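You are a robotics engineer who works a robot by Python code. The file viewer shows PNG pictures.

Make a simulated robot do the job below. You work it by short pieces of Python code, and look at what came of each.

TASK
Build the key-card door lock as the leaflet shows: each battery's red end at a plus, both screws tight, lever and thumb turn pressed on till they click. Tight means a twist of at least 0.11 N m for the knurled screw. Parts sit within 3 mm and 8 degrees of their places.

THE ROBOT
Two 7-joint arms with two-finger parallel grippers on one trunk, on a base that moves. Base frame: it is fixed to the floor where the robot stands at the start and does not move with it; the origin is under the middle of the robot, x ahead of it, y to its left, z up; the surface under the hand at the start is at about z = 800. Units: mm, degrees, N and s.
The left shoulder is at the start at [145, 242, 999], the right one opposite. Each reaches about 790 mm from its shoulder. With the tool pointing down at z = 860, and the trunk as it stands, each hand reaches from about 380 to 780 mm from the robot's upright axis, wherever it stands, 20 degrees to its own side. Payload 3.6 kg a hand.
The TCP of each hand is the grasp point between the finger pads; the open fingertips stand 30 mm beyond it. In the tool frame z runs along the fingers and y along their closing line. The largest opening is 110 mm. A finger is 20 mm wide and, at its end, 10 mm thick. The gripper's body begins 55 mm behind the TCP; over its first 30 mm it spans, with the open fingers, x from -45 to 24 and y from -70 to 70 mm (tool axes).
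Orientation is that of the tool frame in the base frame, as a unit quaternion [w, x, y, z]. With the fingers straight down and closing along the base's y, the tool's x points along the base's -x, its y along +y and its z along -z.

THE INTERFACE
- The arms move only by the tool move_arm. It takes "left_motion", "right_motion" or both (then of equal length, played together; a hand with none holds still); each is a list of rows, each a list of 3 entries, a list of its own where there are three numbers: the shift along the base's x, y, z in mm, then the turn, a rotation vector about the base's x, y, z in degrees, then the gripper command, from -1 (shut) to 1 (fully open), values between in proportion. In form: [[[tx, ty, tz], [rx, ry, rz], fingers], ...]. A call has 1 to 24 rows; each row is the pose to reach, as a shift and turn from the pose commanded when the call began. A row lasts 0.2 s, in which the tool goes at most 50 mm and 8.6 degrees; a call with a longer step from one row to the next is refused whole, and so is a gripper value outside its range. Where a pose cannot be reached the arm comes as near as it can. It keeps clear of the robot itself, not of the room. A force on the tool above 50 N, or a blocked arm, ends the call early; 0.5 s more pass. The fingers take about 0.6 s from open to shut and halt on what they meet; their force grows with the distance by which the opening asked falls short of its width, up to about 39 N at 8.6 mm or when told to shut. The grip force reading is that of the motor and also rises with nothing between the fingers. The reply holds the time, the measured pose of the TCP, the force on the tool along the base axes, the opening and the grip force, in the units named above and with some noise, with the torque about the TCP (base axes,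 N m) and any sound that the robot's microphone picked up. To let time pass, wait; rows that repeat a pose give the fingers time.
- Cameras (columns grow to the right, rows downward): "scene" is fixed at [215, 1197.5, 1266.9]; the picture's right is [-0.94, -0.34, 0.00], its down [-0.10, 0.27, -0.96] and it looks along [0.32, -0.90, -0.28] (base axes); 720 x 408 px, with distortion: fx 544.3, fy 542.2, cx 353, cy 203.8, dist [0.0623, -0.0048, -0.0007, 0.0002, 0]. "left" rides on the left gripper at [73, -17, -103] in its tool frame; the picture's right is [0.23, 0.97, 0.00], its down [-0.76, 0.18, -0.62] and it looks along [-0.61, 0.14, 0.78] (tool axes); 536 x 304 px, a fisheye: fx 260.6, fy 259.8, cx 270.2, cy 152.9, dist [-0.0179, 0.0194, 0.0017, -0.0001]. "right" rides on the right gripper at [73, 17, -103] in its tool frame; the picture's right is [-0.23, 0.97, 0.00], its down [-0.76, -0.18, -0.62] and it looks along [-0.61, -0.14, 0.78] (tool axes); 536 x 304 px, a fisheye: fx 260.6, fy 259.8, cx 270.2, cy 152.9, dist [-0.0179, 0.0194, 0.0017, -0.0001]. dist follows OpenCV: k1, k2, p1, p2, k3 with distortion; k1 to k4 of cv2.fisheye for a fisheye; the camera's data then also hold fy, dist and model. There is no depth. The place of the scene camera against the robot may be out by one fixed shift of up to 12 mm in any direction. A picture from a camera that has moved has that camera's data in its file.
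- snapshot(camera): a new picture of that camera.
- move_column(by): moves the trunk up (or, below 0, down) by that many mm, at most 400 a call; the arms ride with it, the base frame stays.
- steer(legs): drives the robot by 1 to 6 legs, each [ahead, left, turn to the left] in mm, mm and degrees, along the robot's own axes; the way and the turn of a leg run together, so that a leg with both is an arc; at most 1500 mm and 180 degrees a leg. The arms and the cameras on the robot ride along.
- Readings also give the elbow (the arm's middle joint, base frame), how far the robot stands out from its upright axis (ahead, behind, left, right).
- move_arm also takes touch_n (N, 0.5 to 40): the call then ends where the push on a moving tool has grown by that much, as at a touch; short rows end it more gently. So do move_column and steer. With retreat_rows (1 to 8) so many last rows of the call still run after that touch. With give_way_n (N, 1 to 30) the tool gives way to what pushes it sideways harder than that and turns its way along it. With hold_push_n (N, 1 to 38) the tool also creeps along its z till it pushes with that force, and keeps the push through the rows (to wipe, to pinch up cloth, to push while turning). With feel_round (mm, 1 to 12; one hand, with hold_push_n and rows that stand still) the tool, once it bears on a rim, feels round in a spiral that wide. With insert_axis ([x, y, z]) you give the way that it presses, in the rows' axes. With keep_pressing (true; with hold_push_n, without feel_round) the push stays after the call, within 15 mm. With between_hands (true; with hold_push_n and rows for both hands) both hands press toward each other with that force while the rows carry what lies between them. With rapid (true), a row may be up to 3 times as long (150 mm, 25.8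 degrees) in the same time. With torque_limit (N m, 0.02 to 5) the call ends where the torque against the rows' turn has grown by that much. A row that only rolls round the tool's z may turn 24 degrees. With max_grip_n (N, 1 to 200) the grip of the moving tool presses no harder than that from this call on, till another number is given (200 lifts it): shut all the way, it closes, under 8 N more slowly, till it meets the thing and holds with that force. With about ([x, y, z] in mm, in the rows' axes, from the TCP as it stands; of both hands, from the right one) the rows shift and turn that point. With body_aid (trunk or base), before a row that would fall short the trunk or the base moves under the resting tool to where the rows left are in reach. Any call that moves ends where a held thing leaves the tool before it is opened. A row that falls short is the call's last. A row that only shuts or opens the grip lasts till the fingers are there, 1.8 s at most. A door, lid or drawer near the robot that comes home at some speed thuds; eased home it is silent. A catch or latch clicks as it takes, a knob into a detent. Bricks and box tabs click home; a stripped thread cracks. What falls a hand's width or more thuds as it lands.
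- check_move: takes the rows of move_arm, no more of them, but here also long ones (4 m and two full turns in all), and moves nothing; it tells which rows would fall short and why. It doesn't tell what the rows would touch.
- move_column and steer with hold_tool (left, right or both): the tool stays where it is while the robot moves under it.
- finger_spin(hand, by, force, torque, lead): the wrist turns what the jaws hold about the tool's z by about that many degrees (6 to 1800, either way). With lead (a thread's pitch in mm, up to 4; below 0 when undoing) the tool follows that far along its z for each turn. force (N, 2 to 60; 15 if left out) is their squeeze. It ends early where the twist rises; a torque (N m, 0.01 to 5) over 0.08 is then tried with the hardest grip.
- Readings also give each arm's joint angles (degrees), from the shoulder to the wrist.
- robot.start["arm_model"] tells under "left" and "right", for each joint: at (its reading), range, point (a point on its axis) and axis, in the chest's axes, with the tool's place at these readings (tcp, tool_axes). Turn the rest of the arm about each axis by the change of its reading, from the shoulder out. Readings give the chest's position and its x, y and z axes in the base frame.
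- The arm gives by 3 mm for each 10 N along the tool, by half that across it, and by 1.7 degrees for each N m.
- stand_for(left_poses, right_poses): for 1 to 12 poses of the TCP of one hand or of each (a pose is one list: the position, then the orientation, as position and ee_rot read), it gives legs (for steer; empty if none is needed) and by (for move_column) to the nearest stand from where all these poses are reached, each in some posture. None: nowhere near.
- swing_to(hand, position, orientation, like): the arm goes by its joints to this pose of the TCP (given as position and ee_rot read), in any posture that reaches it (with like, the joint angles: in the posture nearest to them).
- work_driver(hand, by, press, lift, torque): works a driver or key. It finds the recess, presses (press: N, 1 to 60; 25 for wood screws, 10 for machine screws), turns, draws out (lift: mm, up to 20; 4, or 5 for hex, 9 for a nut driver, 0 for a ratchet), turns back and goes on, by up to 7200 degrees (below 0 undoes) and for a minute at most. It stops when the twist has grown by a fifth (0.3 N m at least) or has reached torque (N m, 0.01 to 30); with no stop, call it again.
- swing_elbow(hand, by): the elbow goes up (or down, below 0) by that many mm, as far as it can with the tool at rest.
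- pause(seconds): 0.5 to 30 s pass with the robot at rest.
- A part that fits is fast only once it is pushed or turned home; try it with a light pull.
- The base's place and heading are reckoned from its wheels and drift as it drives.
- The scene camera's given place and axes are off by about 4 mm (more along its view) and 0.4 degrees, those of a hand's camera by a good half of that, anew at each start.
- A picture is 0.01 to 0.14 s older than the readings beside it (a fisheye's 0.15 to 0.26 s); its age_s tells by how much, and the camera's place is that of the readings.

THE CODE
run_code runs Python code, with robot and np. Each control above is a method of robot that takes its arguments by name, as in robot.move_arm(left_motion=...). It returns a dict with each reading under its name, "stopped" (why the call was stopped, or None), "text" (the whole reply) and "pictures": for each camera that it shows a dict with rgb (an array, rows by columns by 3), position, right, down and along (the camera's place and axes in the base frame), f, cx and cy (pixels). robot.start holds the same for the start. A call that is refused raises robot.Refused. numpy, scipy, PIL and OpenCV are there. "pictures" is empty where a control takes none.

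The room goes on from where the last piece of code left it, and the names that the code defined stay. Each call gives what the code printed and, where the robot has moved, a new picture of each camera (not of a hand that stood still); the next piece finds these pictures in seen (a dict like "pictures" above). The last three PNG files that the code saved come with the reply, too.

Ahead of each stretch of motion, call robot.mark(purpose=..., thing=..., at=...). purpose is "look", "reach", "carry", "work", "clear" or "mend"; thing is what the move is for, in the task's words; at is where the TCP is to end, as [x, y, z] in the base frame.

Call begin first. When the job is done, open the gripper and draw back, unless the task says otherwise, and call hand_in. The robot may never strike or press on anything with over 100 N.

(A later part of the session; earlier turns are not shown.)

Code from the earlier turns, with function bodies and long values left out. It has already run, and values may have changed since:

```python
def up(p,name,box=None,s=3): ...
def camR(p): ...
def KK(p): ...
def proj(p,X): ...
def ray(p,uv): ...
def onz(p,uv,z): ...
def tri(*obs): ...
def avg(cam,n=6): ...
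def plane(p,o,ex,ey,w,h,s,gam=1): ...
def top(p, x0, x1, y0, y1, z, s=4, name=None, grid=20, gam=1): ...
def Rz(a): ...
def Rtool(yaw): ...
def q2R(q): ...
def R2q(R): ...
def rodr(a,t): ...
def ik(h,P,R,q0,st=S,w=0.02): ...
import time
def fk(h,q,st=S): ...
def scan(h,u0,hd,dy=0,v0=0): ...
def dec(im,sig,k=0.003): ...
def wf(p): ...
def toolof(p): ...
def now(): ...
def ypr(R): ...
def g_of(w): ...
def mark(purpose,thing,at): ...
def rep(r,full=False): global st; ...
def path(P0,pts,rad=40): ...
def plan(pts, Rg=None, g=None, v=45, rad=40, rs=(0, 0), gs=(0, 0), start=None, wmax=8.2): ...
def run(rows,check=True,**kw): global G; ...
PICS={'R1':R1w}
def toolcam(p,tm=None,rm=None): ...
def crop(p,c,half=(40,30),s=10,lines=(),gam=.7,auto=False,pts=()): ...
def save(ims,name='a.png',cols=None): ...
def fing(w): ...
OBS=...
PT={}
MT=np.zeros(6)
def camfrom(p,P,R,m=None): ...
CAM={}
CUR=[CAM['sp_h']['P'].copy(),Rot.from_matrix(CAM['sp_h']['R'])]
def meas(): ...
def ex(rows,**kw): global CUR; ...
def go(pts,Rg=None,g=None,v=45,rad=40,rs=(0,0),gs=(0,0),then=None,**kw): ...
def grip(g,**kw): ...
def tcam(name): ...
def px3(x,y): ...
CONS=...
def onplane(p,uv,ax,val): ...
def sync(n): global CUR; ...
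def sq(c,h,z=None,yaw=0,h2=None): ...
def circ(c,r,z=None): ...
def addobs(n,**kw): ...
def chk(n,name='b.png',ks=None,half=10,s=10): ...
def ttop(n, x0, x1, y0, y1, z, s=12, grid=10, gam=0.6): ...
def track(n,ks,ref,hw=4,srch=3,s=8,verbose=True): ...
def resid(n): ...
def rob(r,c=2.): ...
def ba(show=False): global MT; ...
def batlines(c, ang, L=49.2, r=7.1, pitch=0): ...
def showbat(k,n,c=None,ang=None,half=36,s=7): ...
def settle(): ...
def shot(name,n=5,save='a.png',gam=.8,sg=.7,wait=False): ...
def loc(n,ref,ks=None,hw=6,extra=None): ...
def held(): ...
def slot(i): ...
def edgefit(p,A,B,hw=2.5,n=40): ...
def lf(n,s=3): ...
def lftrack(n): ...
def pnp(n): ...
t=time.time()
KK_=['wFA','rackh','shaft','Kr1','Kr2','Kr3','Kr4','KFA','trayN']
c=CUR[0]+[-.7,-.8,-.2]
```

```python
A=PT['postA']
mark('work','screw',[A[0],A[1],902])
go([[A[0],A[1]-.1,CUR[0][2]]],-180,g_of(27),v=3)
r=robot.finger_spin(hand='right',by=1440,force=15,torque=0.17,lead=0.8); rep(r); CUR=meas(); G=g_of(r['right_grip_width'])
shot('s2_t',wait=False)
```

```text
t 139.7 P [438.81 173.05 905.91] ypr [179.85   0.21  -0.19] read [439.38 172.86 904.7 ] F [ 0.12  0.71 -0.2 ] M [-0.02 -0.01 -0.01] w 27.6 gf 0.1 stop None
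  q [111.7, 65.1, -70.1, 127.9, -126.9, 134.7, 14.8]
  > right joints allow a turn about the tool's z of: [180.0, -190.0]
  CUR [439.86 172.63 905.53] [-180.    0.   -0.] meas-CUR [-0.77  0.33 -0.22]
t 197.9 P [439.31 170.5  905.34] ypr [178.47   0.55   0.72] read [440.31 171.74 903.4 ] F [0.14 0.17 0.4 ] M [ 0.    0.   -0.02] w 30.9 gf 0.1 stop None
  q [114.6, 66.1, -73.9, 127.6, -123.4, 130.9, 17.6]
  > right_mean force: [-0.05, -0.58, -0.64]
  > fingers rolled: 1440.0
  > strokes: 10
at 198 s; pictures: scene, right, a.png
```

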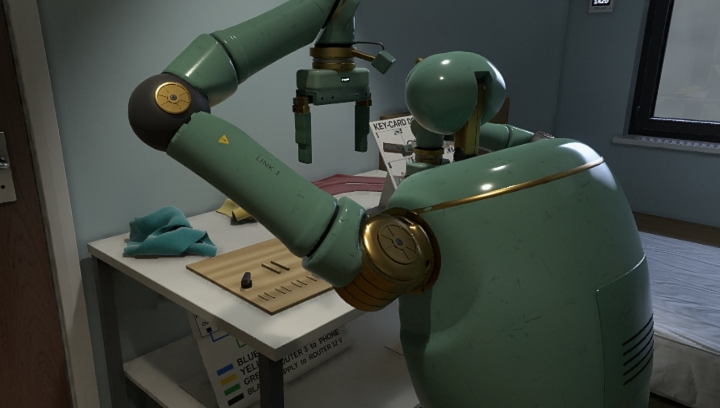

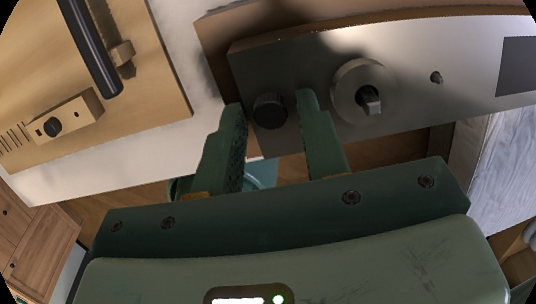

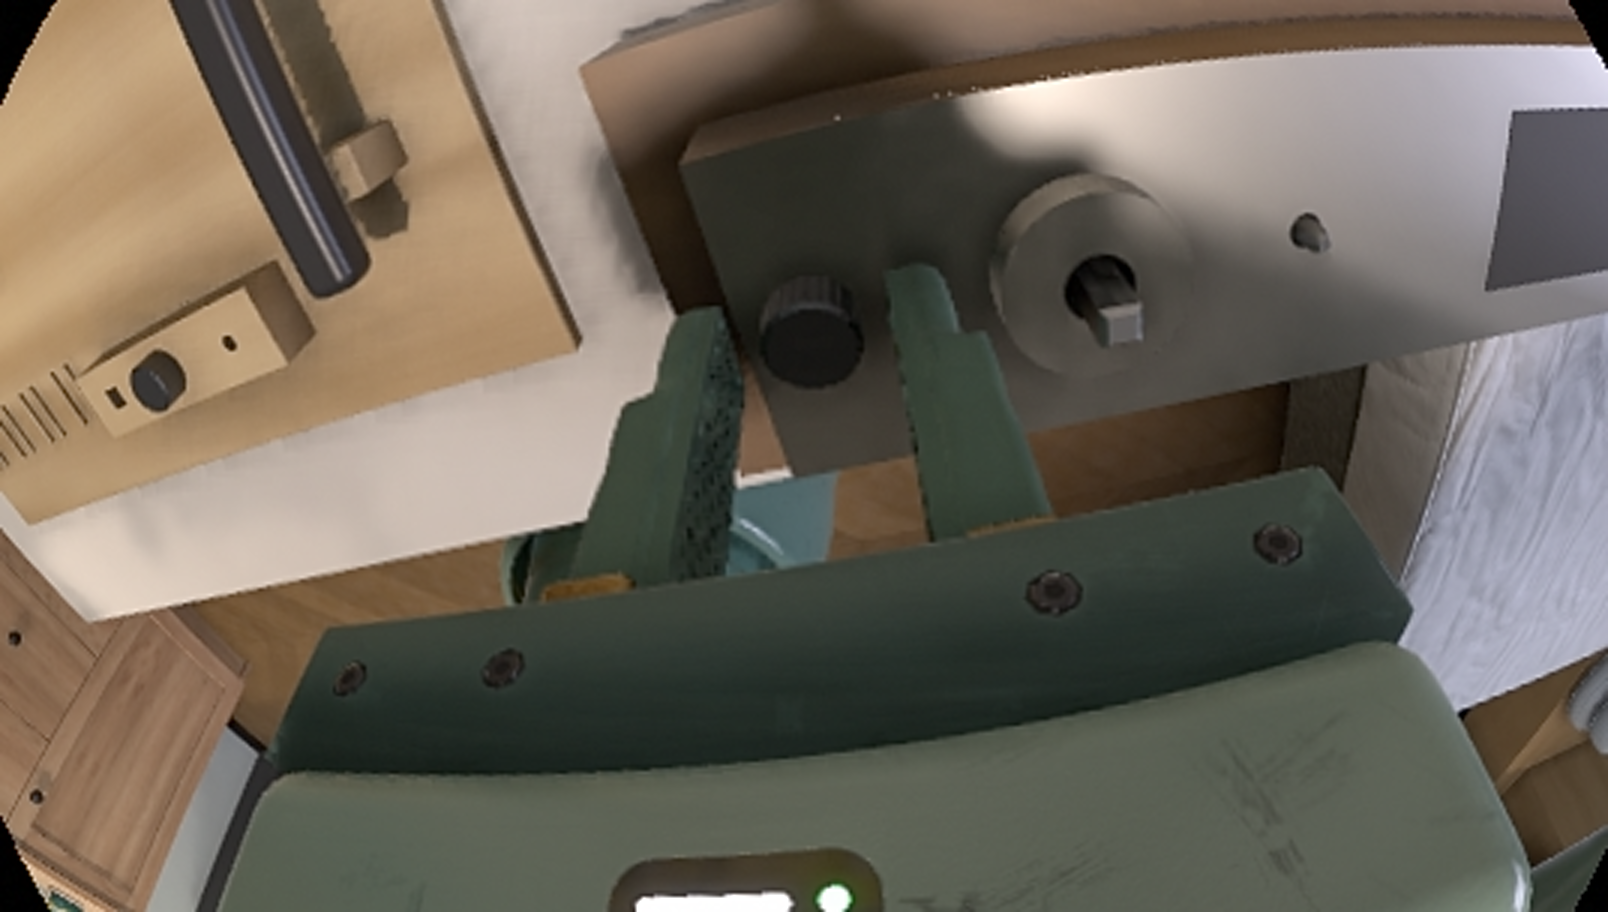

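```python
print(r['text'])
loc('s2_t','s2_c',KK_)
def scrlines(c,zt): return [circ(c,8.3,zt),circ(c,10,zt-11)]
save([crop(CAM['s2_in'],(270,110),(25,25),14,auto=True,lines=scrlines(A,881.5)),crop(CAM['s2_t'],(270,110),(25,25),14,auto=True,lines=scrlines(A,878.5)),crop(CAM['s2_t'],(270,110),(25,25),14,auto=True)],'b.png')
print(onplane(CAM['s2_t'],px3(812,347),0,A[0]),onplane(CAM['s2_in'],(270,117.3),0,A[0]))
```

```text
clock: 197.9
left_position: [526.6, 427.0, 1129.8]
left_ee_rot: [-0.001, 0.206, 0.979, -0.001]
left_contact_force: [1.1, 0.3, 0.1]
left_mean force: [0.04, 0.05, 0.01]
left_moment: [-0.01, 0.0, 0.02]
left_grip_width: 110.2
left_grasp_force: 0.1
left_joint angles: [154.9, 37.9, -67.5, 114.6, -91.9, 146.9, -142.4]
left_elbow: [644.8, 658.0, 1187.2]
right_position: [472.1, -22.2, 903.4]
right_ee_rot: [-0.007, 0.975, -0.222, -0.002]
right_contact_force: [0.2, 0.1, 0.4]
right_mean force: [-0.05, -0.58, -0.64]
right_moment: [0.0, 0.0, -0.02]
right_grip_width: 30.9
right_grasp_force: 0.1
right_joint angles: [114.6, 66.1, -73.9, 127.6, -123.4, 130.9, 17.6]
right_elbow: [237.3, -178.5, 1015.5]
trunk travel left (down, up): [-118.0, 645.0]
robot x, y, heading: [177.1, 413.7, -23.8]
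stands out: [547.0, 277.0, 483.0, 584.0]
chest position: [295.1, 360.6, 1003.7]
chest axes: [[0.8544, -0.3796, -0.3549], [0.406, 0.9139, 0.0], [0.3243, -0.1441, 0.9349]]
fingers rolled: 1440.0
strokes: 10


loc s2_t [440.06 171.74 904.72] [178.43   0.57   0.76] d [ 0.25  0.62  0.35  0.03  0.02 -0.04] {'wFA': 0.4, 'rackh': 0.3, 'shaft': 0.9, 'Kr2': 0.3, 'Kr3': 0.1, 'KFA': 0.3, 'trayN': 0.4}
[439.86 172.01 879.97] [439.86 172.17 883.1 ]
at 198 s; pictures: none, as the robot has not moved
```

View /workdir/runs/start0/b.png

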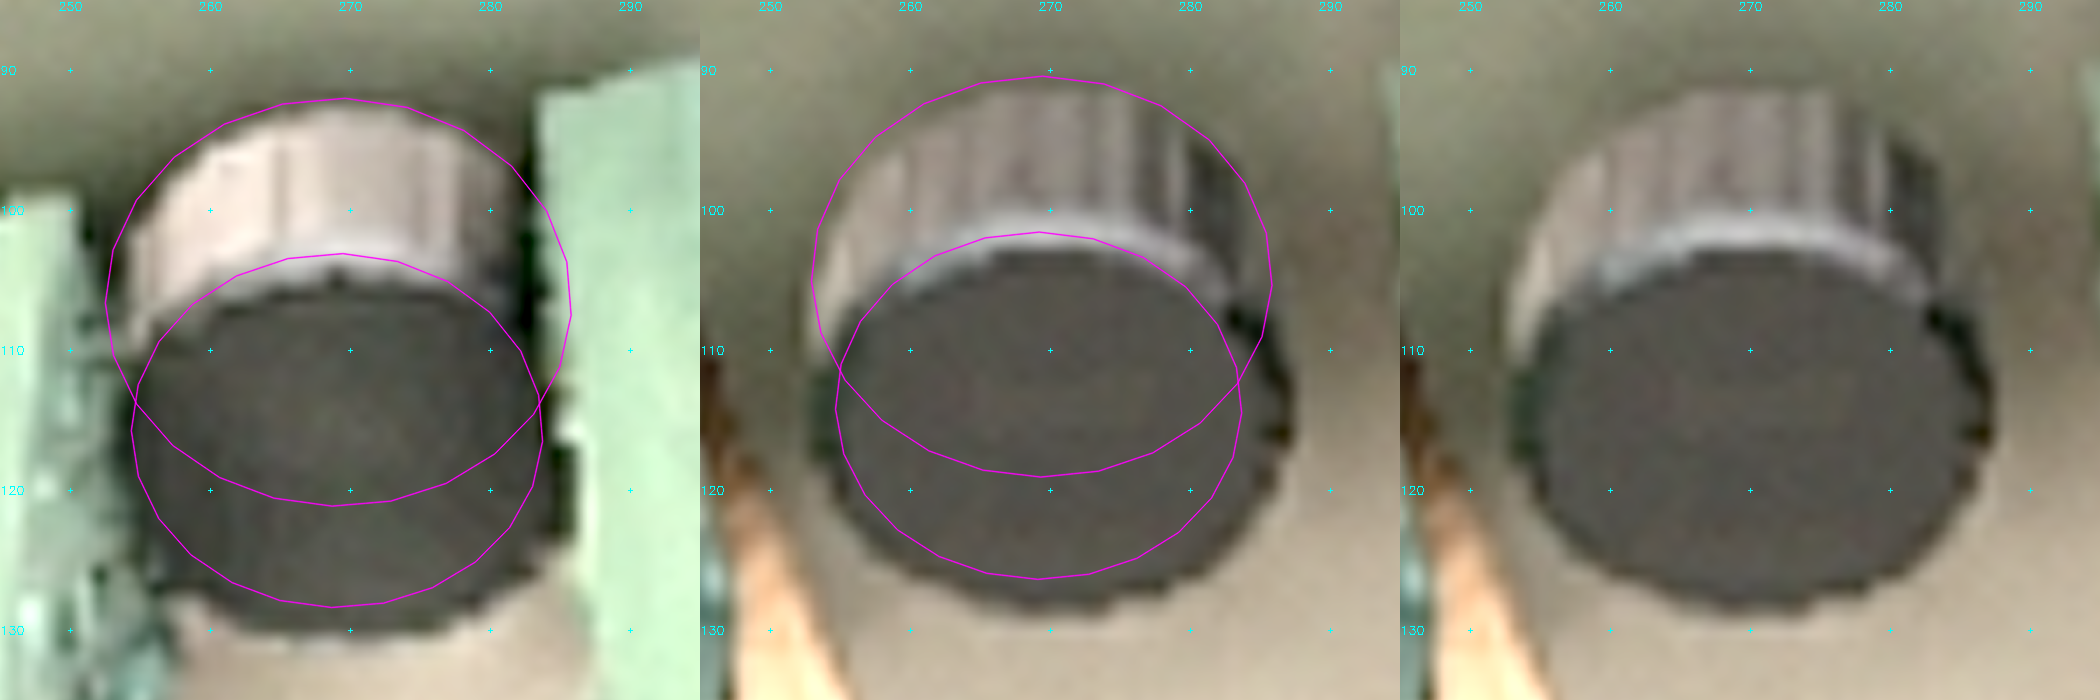

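```python
r=robot.finger_spin(hand='right',by=900,force=15,torque=0.17,lead=0.8); rep(r); CUR=meas(); G=g_of(r['right_grip_width'])
shot('s2_t2',save=None); loc('s2_t2','s2_c',KK_)
save([crop(CAM['s2_t2'],(270,110),(25,25),14,auto=True,lines=scrlines(A,878.5)),crop(CAM['s2_t2'],(270,110),(25,25),14,auto=True)],'d.png')
```

```text
t 214.9 P [439.24 173.39 903.21] ypr [-153.09    0.76    0.56] read [440.49 171.6  902.9 ] F [ 0.26 -0.1   0.5 ] M [-0.   -0.02  0.  ] w 30.4 gf 0.0 stop the twist at the wrist rose to the torque asked for
  q [116.7, 66.2, -76.5, 127.4, -122.2, 129.6, -10.2]
  > right_mean force: [-0.19, 0.28, 0.4]
  > fingers rolled: 151.0
  > strokes: 4
  > stopped: the twist at the wrist rose to the torque asked for


loc s2_t2 [439.99 171.24 904.06] [-153.15    0.75    0.61] d [ 0.12 -1.25  1.01  0.05 -0.01 -0.06] {'shaft': 1.9, 'Kr1': 0.2, 'Kr3': 0.4, 'trayN': 0.2}
at 215 s; pictures: scene, right, d.png
```

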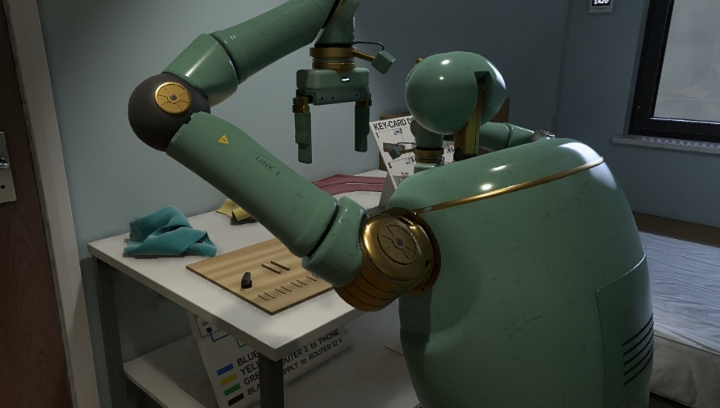

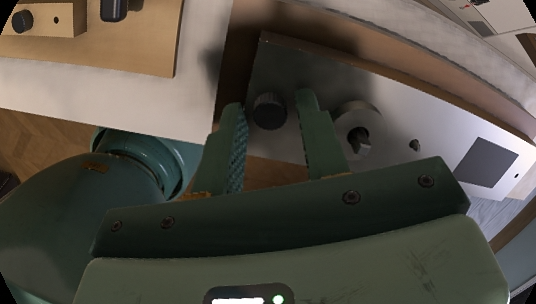

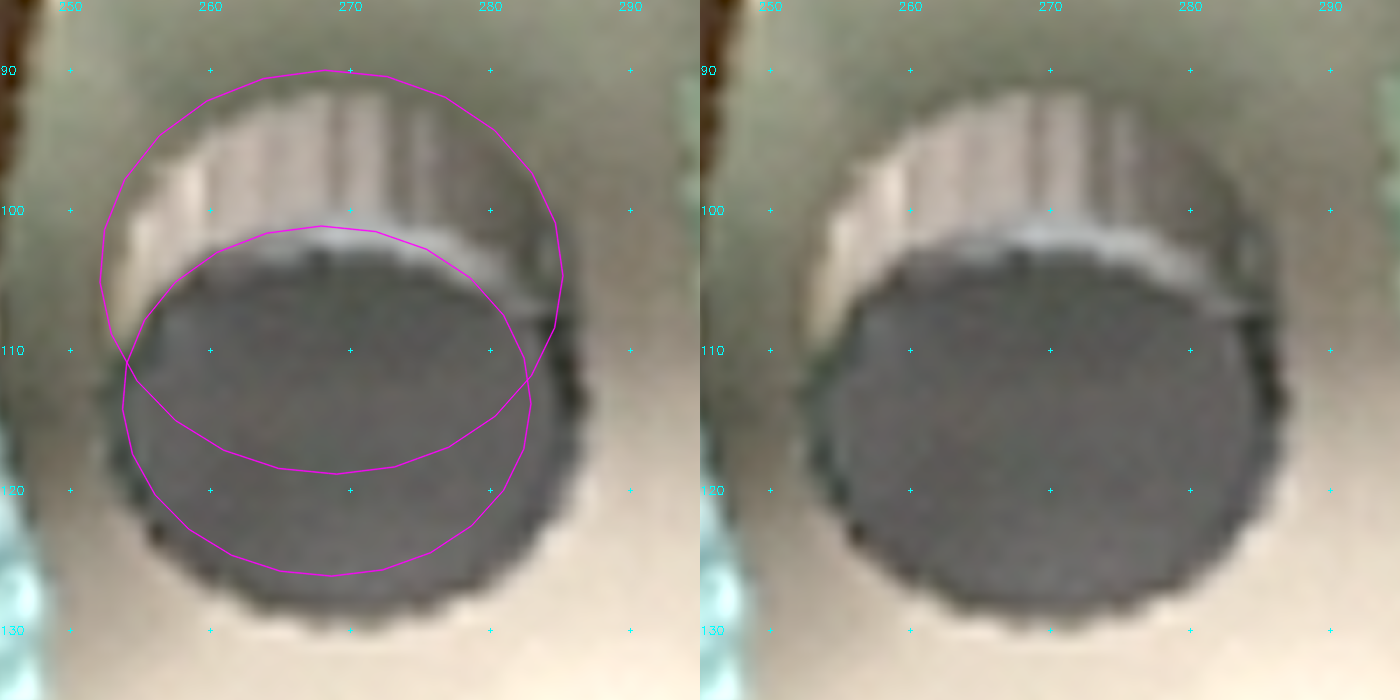

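```python
c=CUR[0].copy(); s1=PT['scr1']
mark('reach','screw',[s1[0],s1[1],860.5])
go([[c[0],c[1],940],[s1[0],s1[1],932],[s1[0],s1[1],888]],-180,g_of(32),v=40,rad=[18,40],rs=(18,10))
go([[s1[0],s1[1],878]],-180,v=5)
shot('s1_h',wait=True); DR=CUR[0].copy(); loc('s1_h','s2_h',['rackh','rgC','rgB','trayN','wFA']); print(DR,s1)
top(CAM['s1_h'],440,495,340,460,836.3,10,'d.png',grid=10);
```

```text
t 217.1 P [468.08 405.54 887.97] ypr [-179.83    0.02    0.14] read [468.1  402.16 887.3 ] F [0.31 1.02 0.4 ] M [0.02 0.02 0.01] w 30.4 gf 0.2 stop None
  q [110.7, 20.7, -74.9, 110.7, -132.4, 131.0, 42.9]
  > right joints allow a turn about the tool's z of: [150.0, -220.0]
  CUR [466.13 402.88 888.  ] [180.   0.  -0.] meas-CUR [ 1.96  0.97 -0.36]
t 218.2 P [465.97 403.01 879.06] ypr [-179.85    0.01    0.16] read [467.06 403.01 878.2 ] F [ 0.79 -0.3  -0.2 ] M [-0.03  0.02 -0.01] w 30.4 gf 0.0 stop None
  q [108.4, 20.8, -74.4, 111.7, -134.7, 131.6, 42.8]
  > right joints allow a turn about the tool's z of: [150.0, -230.0]
  CUR [466.13 402.88 878.  ] [-180.    0.   -0.] meas-CUR [0.39 0.13 0.63]
t 218.7 P [465.89 403.07 879.09] ypr [-179.86    0.03    0.14] read [467.02 403.1  878.2 ] F [-0.36  0.06  0.2 ] M [0.04 0.02 0.01] w 30.4 gf 0.1 stop None
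  q [108.5, 20.8, -74.4, 111.7, -134.7, 131.6, 42.8]
  > right_mean force: [-0.13, -0.02, 0.07]


loc s1_h [467.18 402.91 878.17] [-179.78    0.04    0.17] d [ 0.8  -0.12 -0.31  0.03  0.01  0.08] {'rackh': 0.2, 'rgC': 0.1, 'trayN': 0.4, 'wFA': 0.5}
[466.13 402.88 878.  ] [466.13 402.88 836.1 ]
at 219 s; pictures: scene, right, a.png, d.png
```

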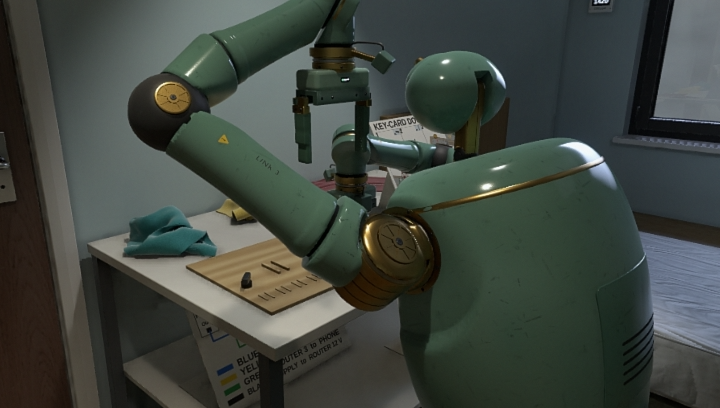

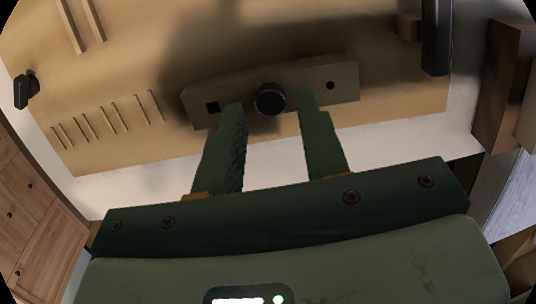

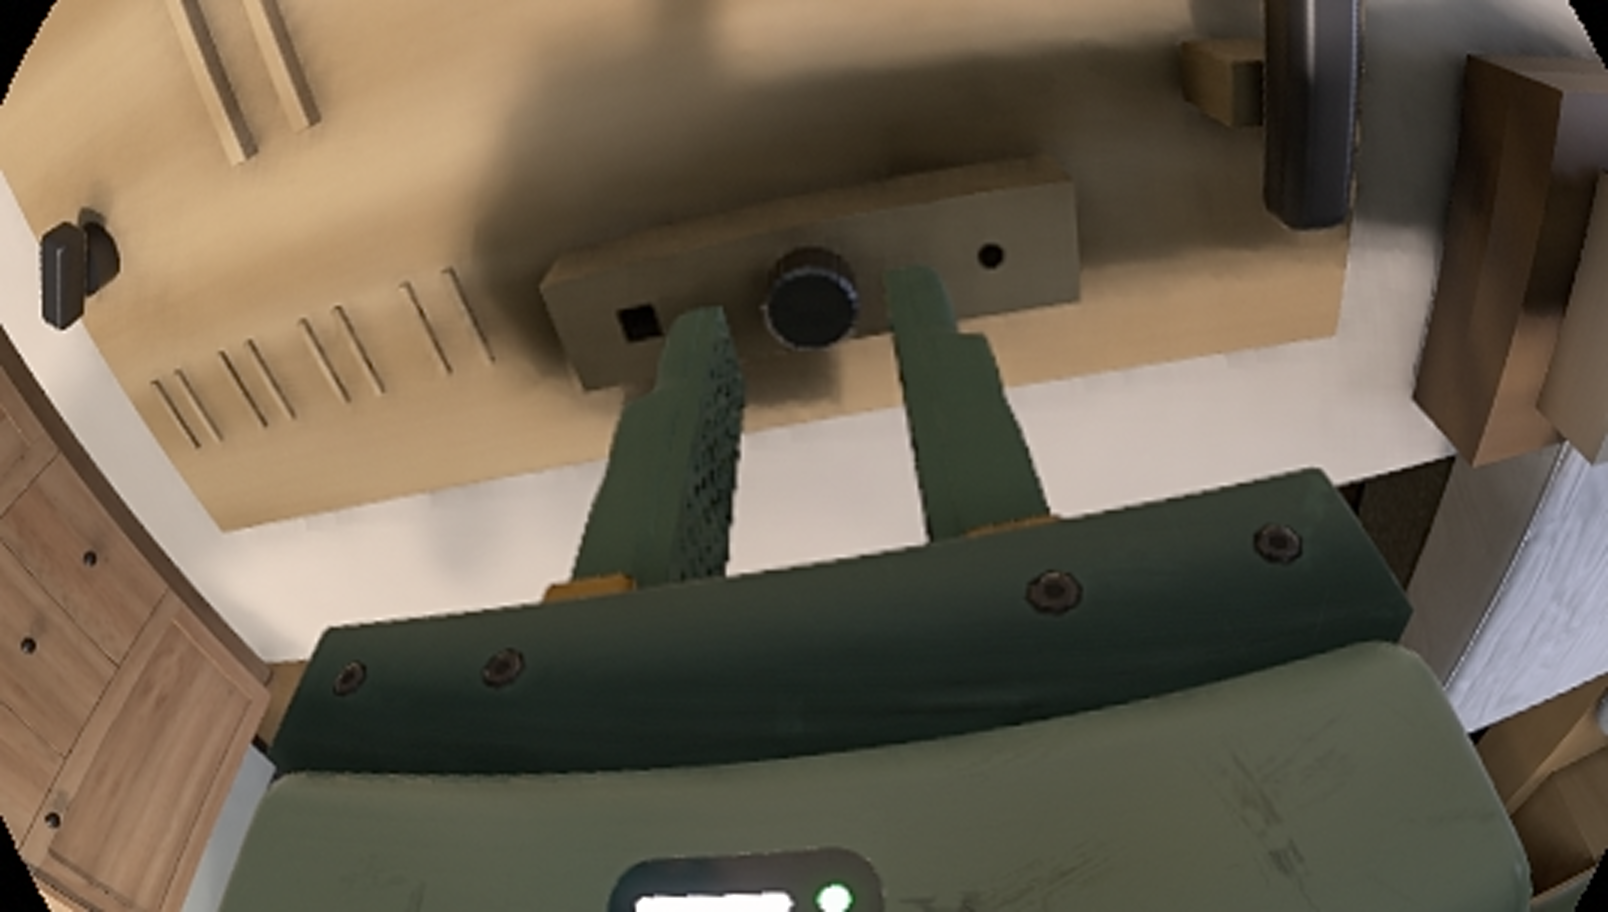

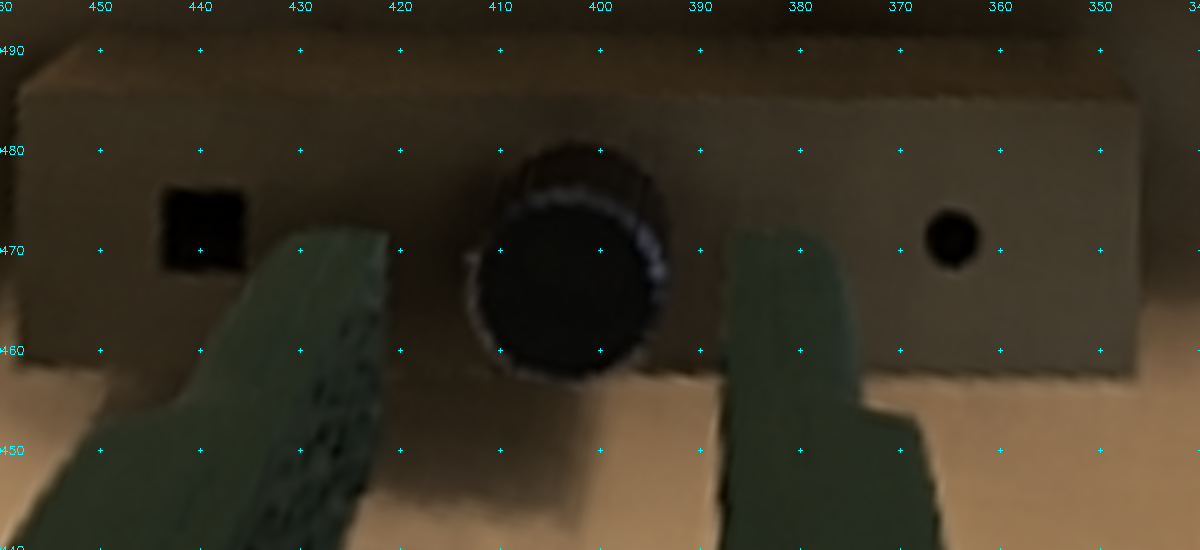

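```python
print(CUR[0], G)
import inspect
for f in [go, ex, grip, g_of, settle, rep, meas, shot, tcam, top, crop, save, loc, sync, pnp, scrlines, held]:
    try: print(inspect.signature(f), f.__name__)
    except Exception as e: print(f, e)
shot('s1_h2',wait=True,save='a.png')
```

```text
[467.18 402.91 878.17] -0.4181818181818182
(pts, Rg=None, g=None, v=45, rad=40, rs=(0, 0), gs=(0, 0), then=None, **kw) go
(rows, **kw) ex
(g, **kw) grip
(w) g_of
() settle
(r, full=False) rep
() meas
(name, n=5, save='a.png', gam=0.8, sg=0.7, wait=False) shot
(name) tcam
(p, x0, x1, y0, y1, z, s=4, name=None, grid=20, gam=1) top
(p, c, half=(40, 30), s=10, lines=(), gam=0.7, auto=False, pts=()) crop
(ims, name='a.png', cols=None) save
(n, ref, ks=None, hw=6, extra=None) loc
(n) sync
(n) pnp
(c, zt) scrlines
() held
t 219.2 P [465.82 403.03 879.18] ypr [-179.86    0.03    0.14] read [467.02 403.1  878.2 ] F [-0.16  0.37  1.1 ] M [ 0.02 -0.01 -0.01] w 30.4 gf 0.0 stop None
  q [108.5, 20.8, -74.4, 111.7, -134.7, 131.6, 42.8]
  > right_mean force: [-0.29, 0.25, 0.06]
at 219 s; pictures: scene, a.png
```

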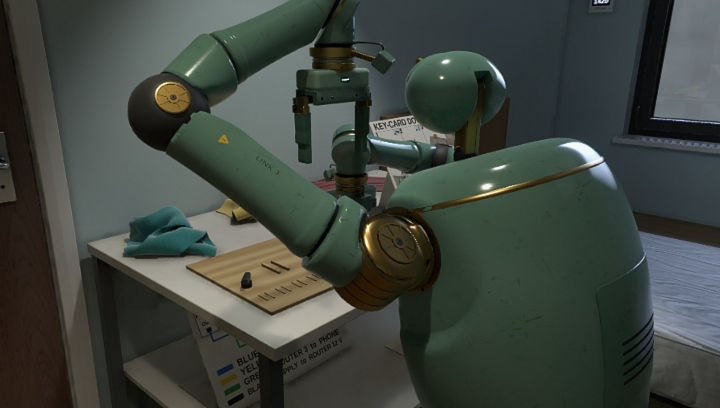

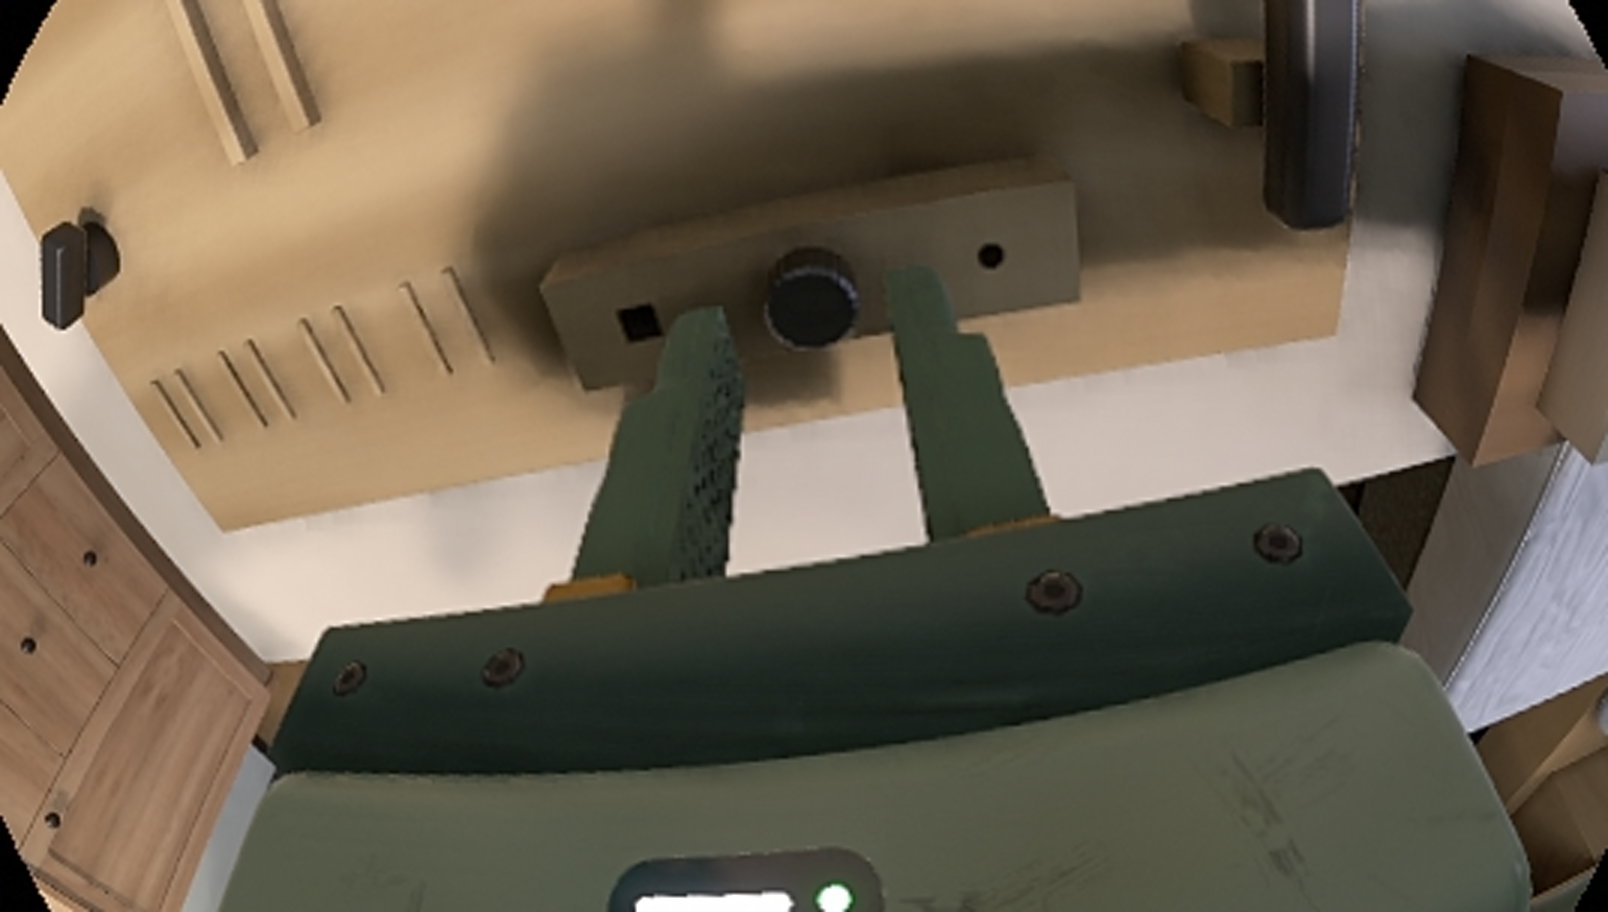

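```python
loc('s1_h2','s2_h',['rackh','rgC','rgB','trayN','wFA'])
print(CUR[0])
c=CAM['s1_h2']
im=top(c,446,486,383,423,836.3,16,grid=10,gam=.5)
im2=crop(c,[466.2,403.1,833],(25,25),14,lines=scrlines([466.2,403.1],836.3),gam=.5)
save([im,im2],'a.png')
```

```text
loc s1_h2 [467.16 402.93 878.21] [-179.78    0.04    0.17] d [ 0.55 -0.1  -0.35  0.03  0.01  0.08] {'rackh': 0.2, 'rgC': 0.1, 'trayN': 0.4, 'wFA': 0.4}
[467.16 402.93 878.21]
at 219 s; pictures: a.png
```

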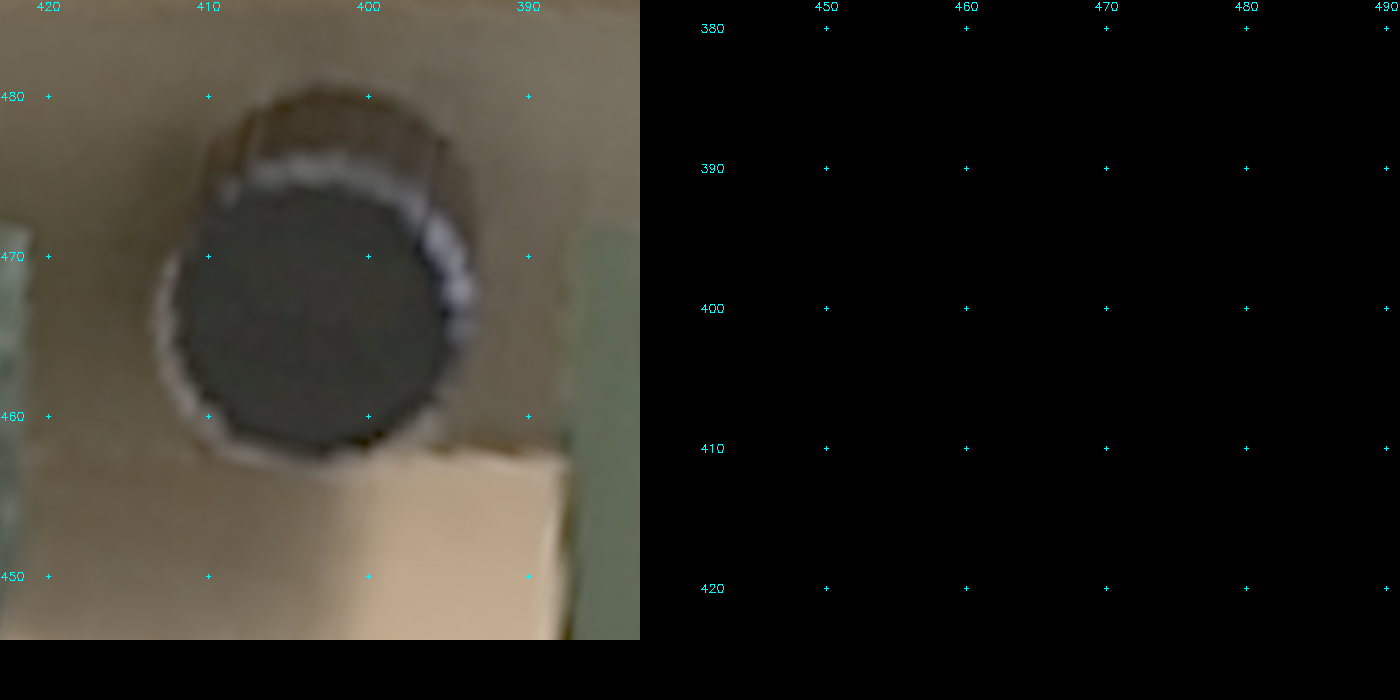

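```python
mark('reach','screw',[466.2,403.1,860.7])
go([[466.2,403.1,872],[466.2,403.1,860.7]],-180,g_of(30),v=6,rad=4,then=-1)
shot('s1_g',wait=True,save='b.png')
im=top(tcam('s1_g'),-20,30,-25,25,24,14,grid=10,gam=.5)
ims=[im]
if 's2_g' in CAM: ims.append(top(tcam('s2_g'),-20,30,-25,25,24,14,grid=10,gam=.5))
save(ims,'a.png')
print([k for k in CAM.keys()])
```

```text
t 221.0 P [463.53 404.58 860.42] ypr [179.73  -0.16  -0.25] read [464.78 404.19 861.2 ] F [-0.38 -0.39 -0.3 ] M [-0.02 -0.01  0.  ] w 18.5 gf 39.1 stop None
  q [106.6, 20.7, -75.6, 112.4, -136.0, 130.3, 44.3]
  > right joints allow a turn about the tool's z of: [140.0, -230.0]
  CUR [466.2 403.1 860.7] [-180.    0.   -0.] meas-CUR [-2.04  1.29  0.11]
t 221.5 P [463.52 404.64 860.4 ] ypr [179.74  -0.18  -0.26] read [464.74 404.28 861.2 ] F [ 0.99 -0.98  0.4 ] M [-0.02  0.01  0.02] w 18.5 gf 38.9 stop None
  q [106.6, 20.7, -75.6, 112.4, -136.1, 130.3, 44.3]
  > right_mean force: [-0.22, -0.34, 0.06]
['R1', 'sp_h', 'sp_g', 'hole_h', 'R0', 'sp_in', 'sp_in2', 'sp_free', 'hub_h', 'hub_g', 'hub_c', 'hub_p', 'hub_in', 'pcb_h', 'pcb_h2', 'pcb_g', 'pcb_c', 'pcb_p', 'pcb_p2', 'pcb_in', 'b3_h', 'b3_h2', 'b3_g', 'b3_c', 'b3_p', 'b3_in', 'b3_in2', 'b3_rel', 'b4_h', 'b4_g', 'b4_c', 'b4_p', 'b4_in', 'b4_rel', 'b1_h', 'b1_g', 'b1_c', 'b1_in', 'b1_rel', 'b2_h', 'b2_g', 'b2_c', 'b2_in', 'b2_rel', 'cv_h', 'cv_g', 'cv_c', 'cv_p', 'cv_in', 'cv_in2', 's2_h', 's2_g', 's2_c', 's2_p', 's2_in', 's2_t', 's2_t2', 's1_h', 's1_h2', 's1_g']
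at 222 s; pictures: scene, right, b.png, a.png
```

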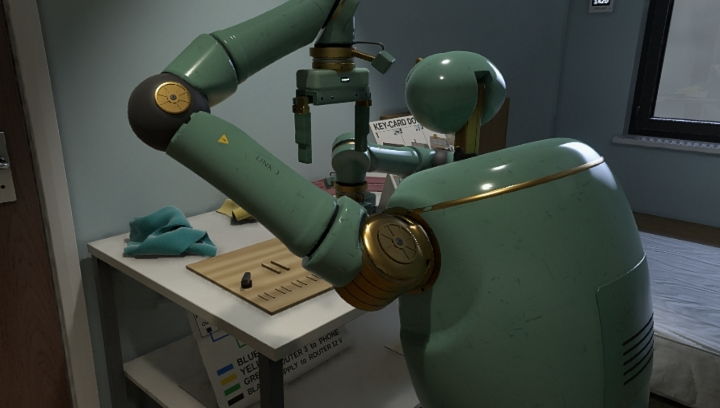

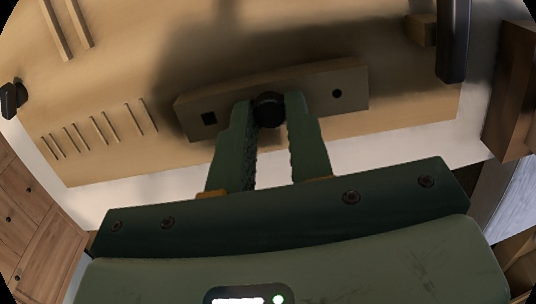

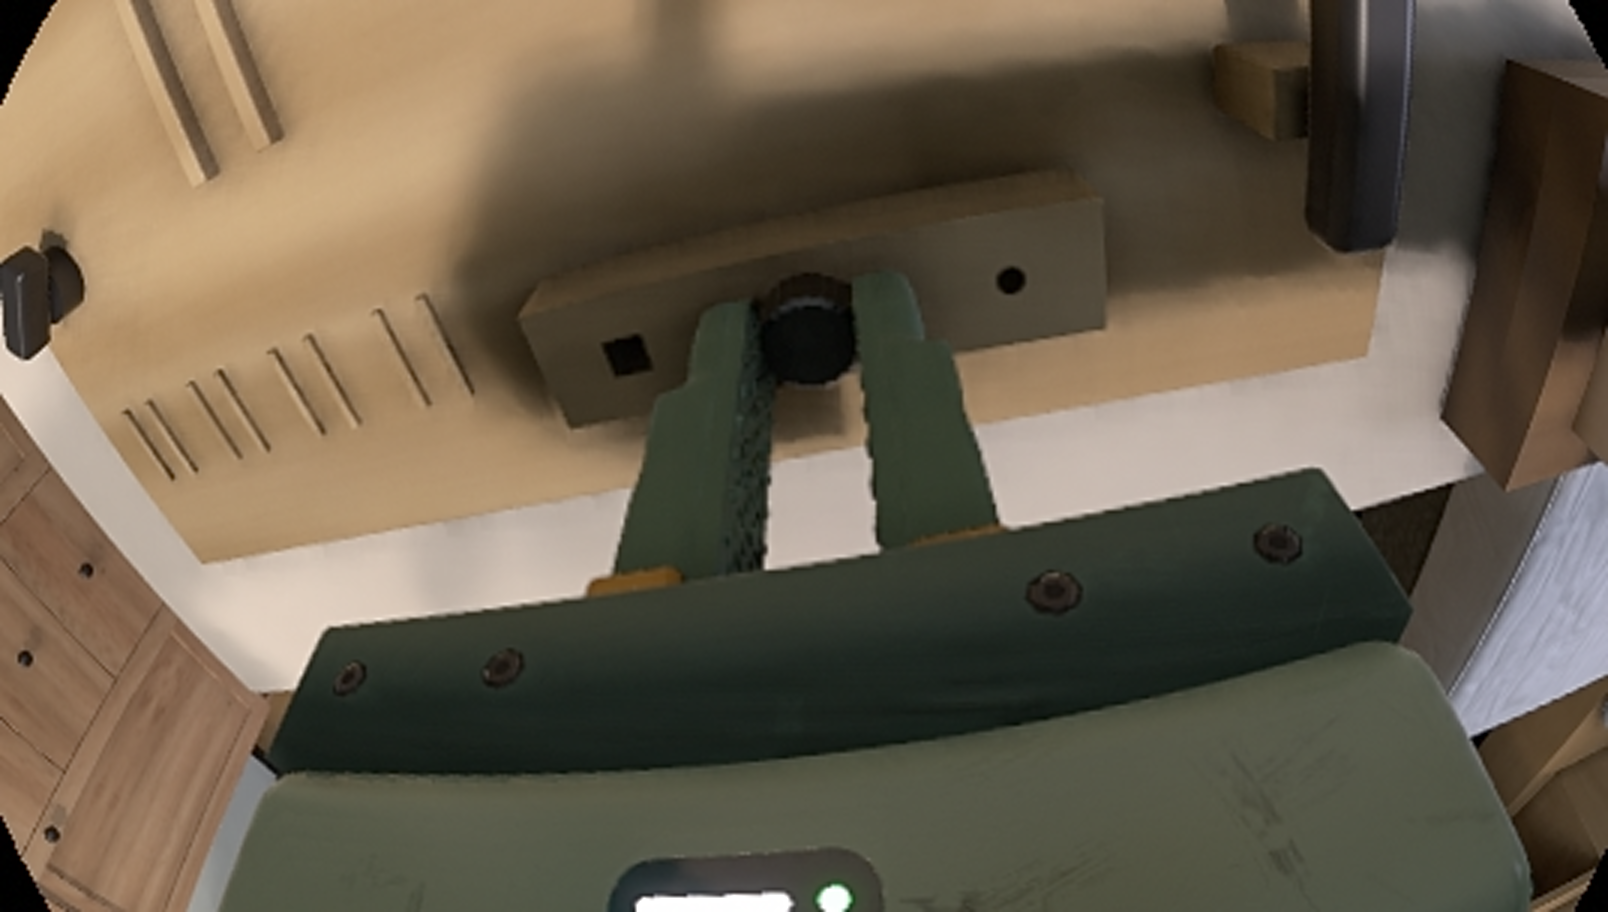

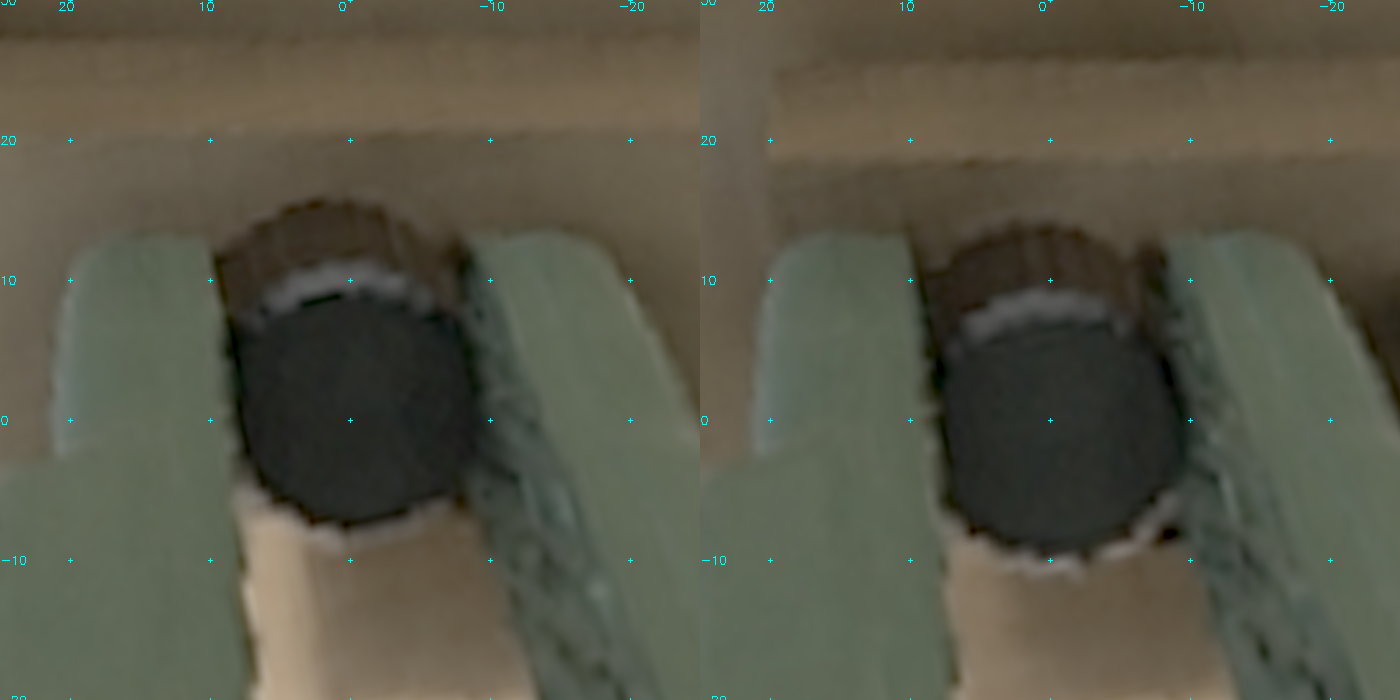

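```python
loc('s1_g','s2_h',['rackh','rgC','rgB','trayN','wFA'])
p=CUR[0].copy(); print(p)
mark('carry','screw',[439.4,-104.3,905])
go([[p[0],p[1],900],[p[0]-5,p[1]-40,968],[439.4,-80,968],[439.4,-104.3,945]],-180,-1,v=42,rad=[10,35,25])
go([[439.4,-104.3,933]],-180,-1,v=5)
shot('s1_c',wait=True,save='a.png')
```

```text
loc s1_g [465.46 404.15 861.4 ] [179.79  -0.2   -0.23] d [ 0.81  0.02  0.63  0.03 -0.02  0.05] {'rackh': 0.2, 'rgC': 0.3, 'trayN': 0.0}
[465.46 404.15 861.4 ]
t 225.2 P [ 438.47 -105.42  945.72] ypr [179.8   -0.12  -0.12] read [ 440.24 -104.69  943.8 ] F [ 0.26 -0.1   0.1 ] M [0.   0.   0.01] w 18.5 gf 38.8 stop None
  q [141.2, 88.3, -95.6, 93.6, -151.2, 152.2, -57.6]
  > right joints allow a turn about the tool's z of: [230.0, -110.0]
  CUR [ 439.4 -104.3  945. ] [-180.    0.   -0.] meas-CUR [-0.04 -0.76 -0.24]
t 226.2 P [ 439.52 -104.39  931.87] ypr [179.88  -0.13  -0.24] read [ 440.07 -104.55  932.  ] F [ 0.51 -0.65  0.  ] M [-0.    0.01  0.  ] w 18.5 gf 39.6 stop None
  q [139.3, 89.2, -95.9, 94.7, -147.2, 147.1, -53.3]
  > right joints allow a turn about the tool's z of: [220.0, -110.0]
  CUR [ 439.4 -104.3  933. ] [-180.    0.   -0.] meas-CUR [ 0.39 -0.17 -1.07]
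t 226.7 P [ 439.41 -104.51  931.95] ypr [179.85  -0.14  -0.23] read [ 439.98 -104.59  932.1 ] F [-0.62  0.16 -0.4 ] M [-0.03 -0.03  0.02] w 18.5 gf 38.4 stop None
  q [139.3, 89.2, -95.9, 94.7, -147.2, 147.1, -53.3]
  > right_mean force: [0.21, 0.16, -0.36]
at 227 s; pictures: scene, right, a.png
```

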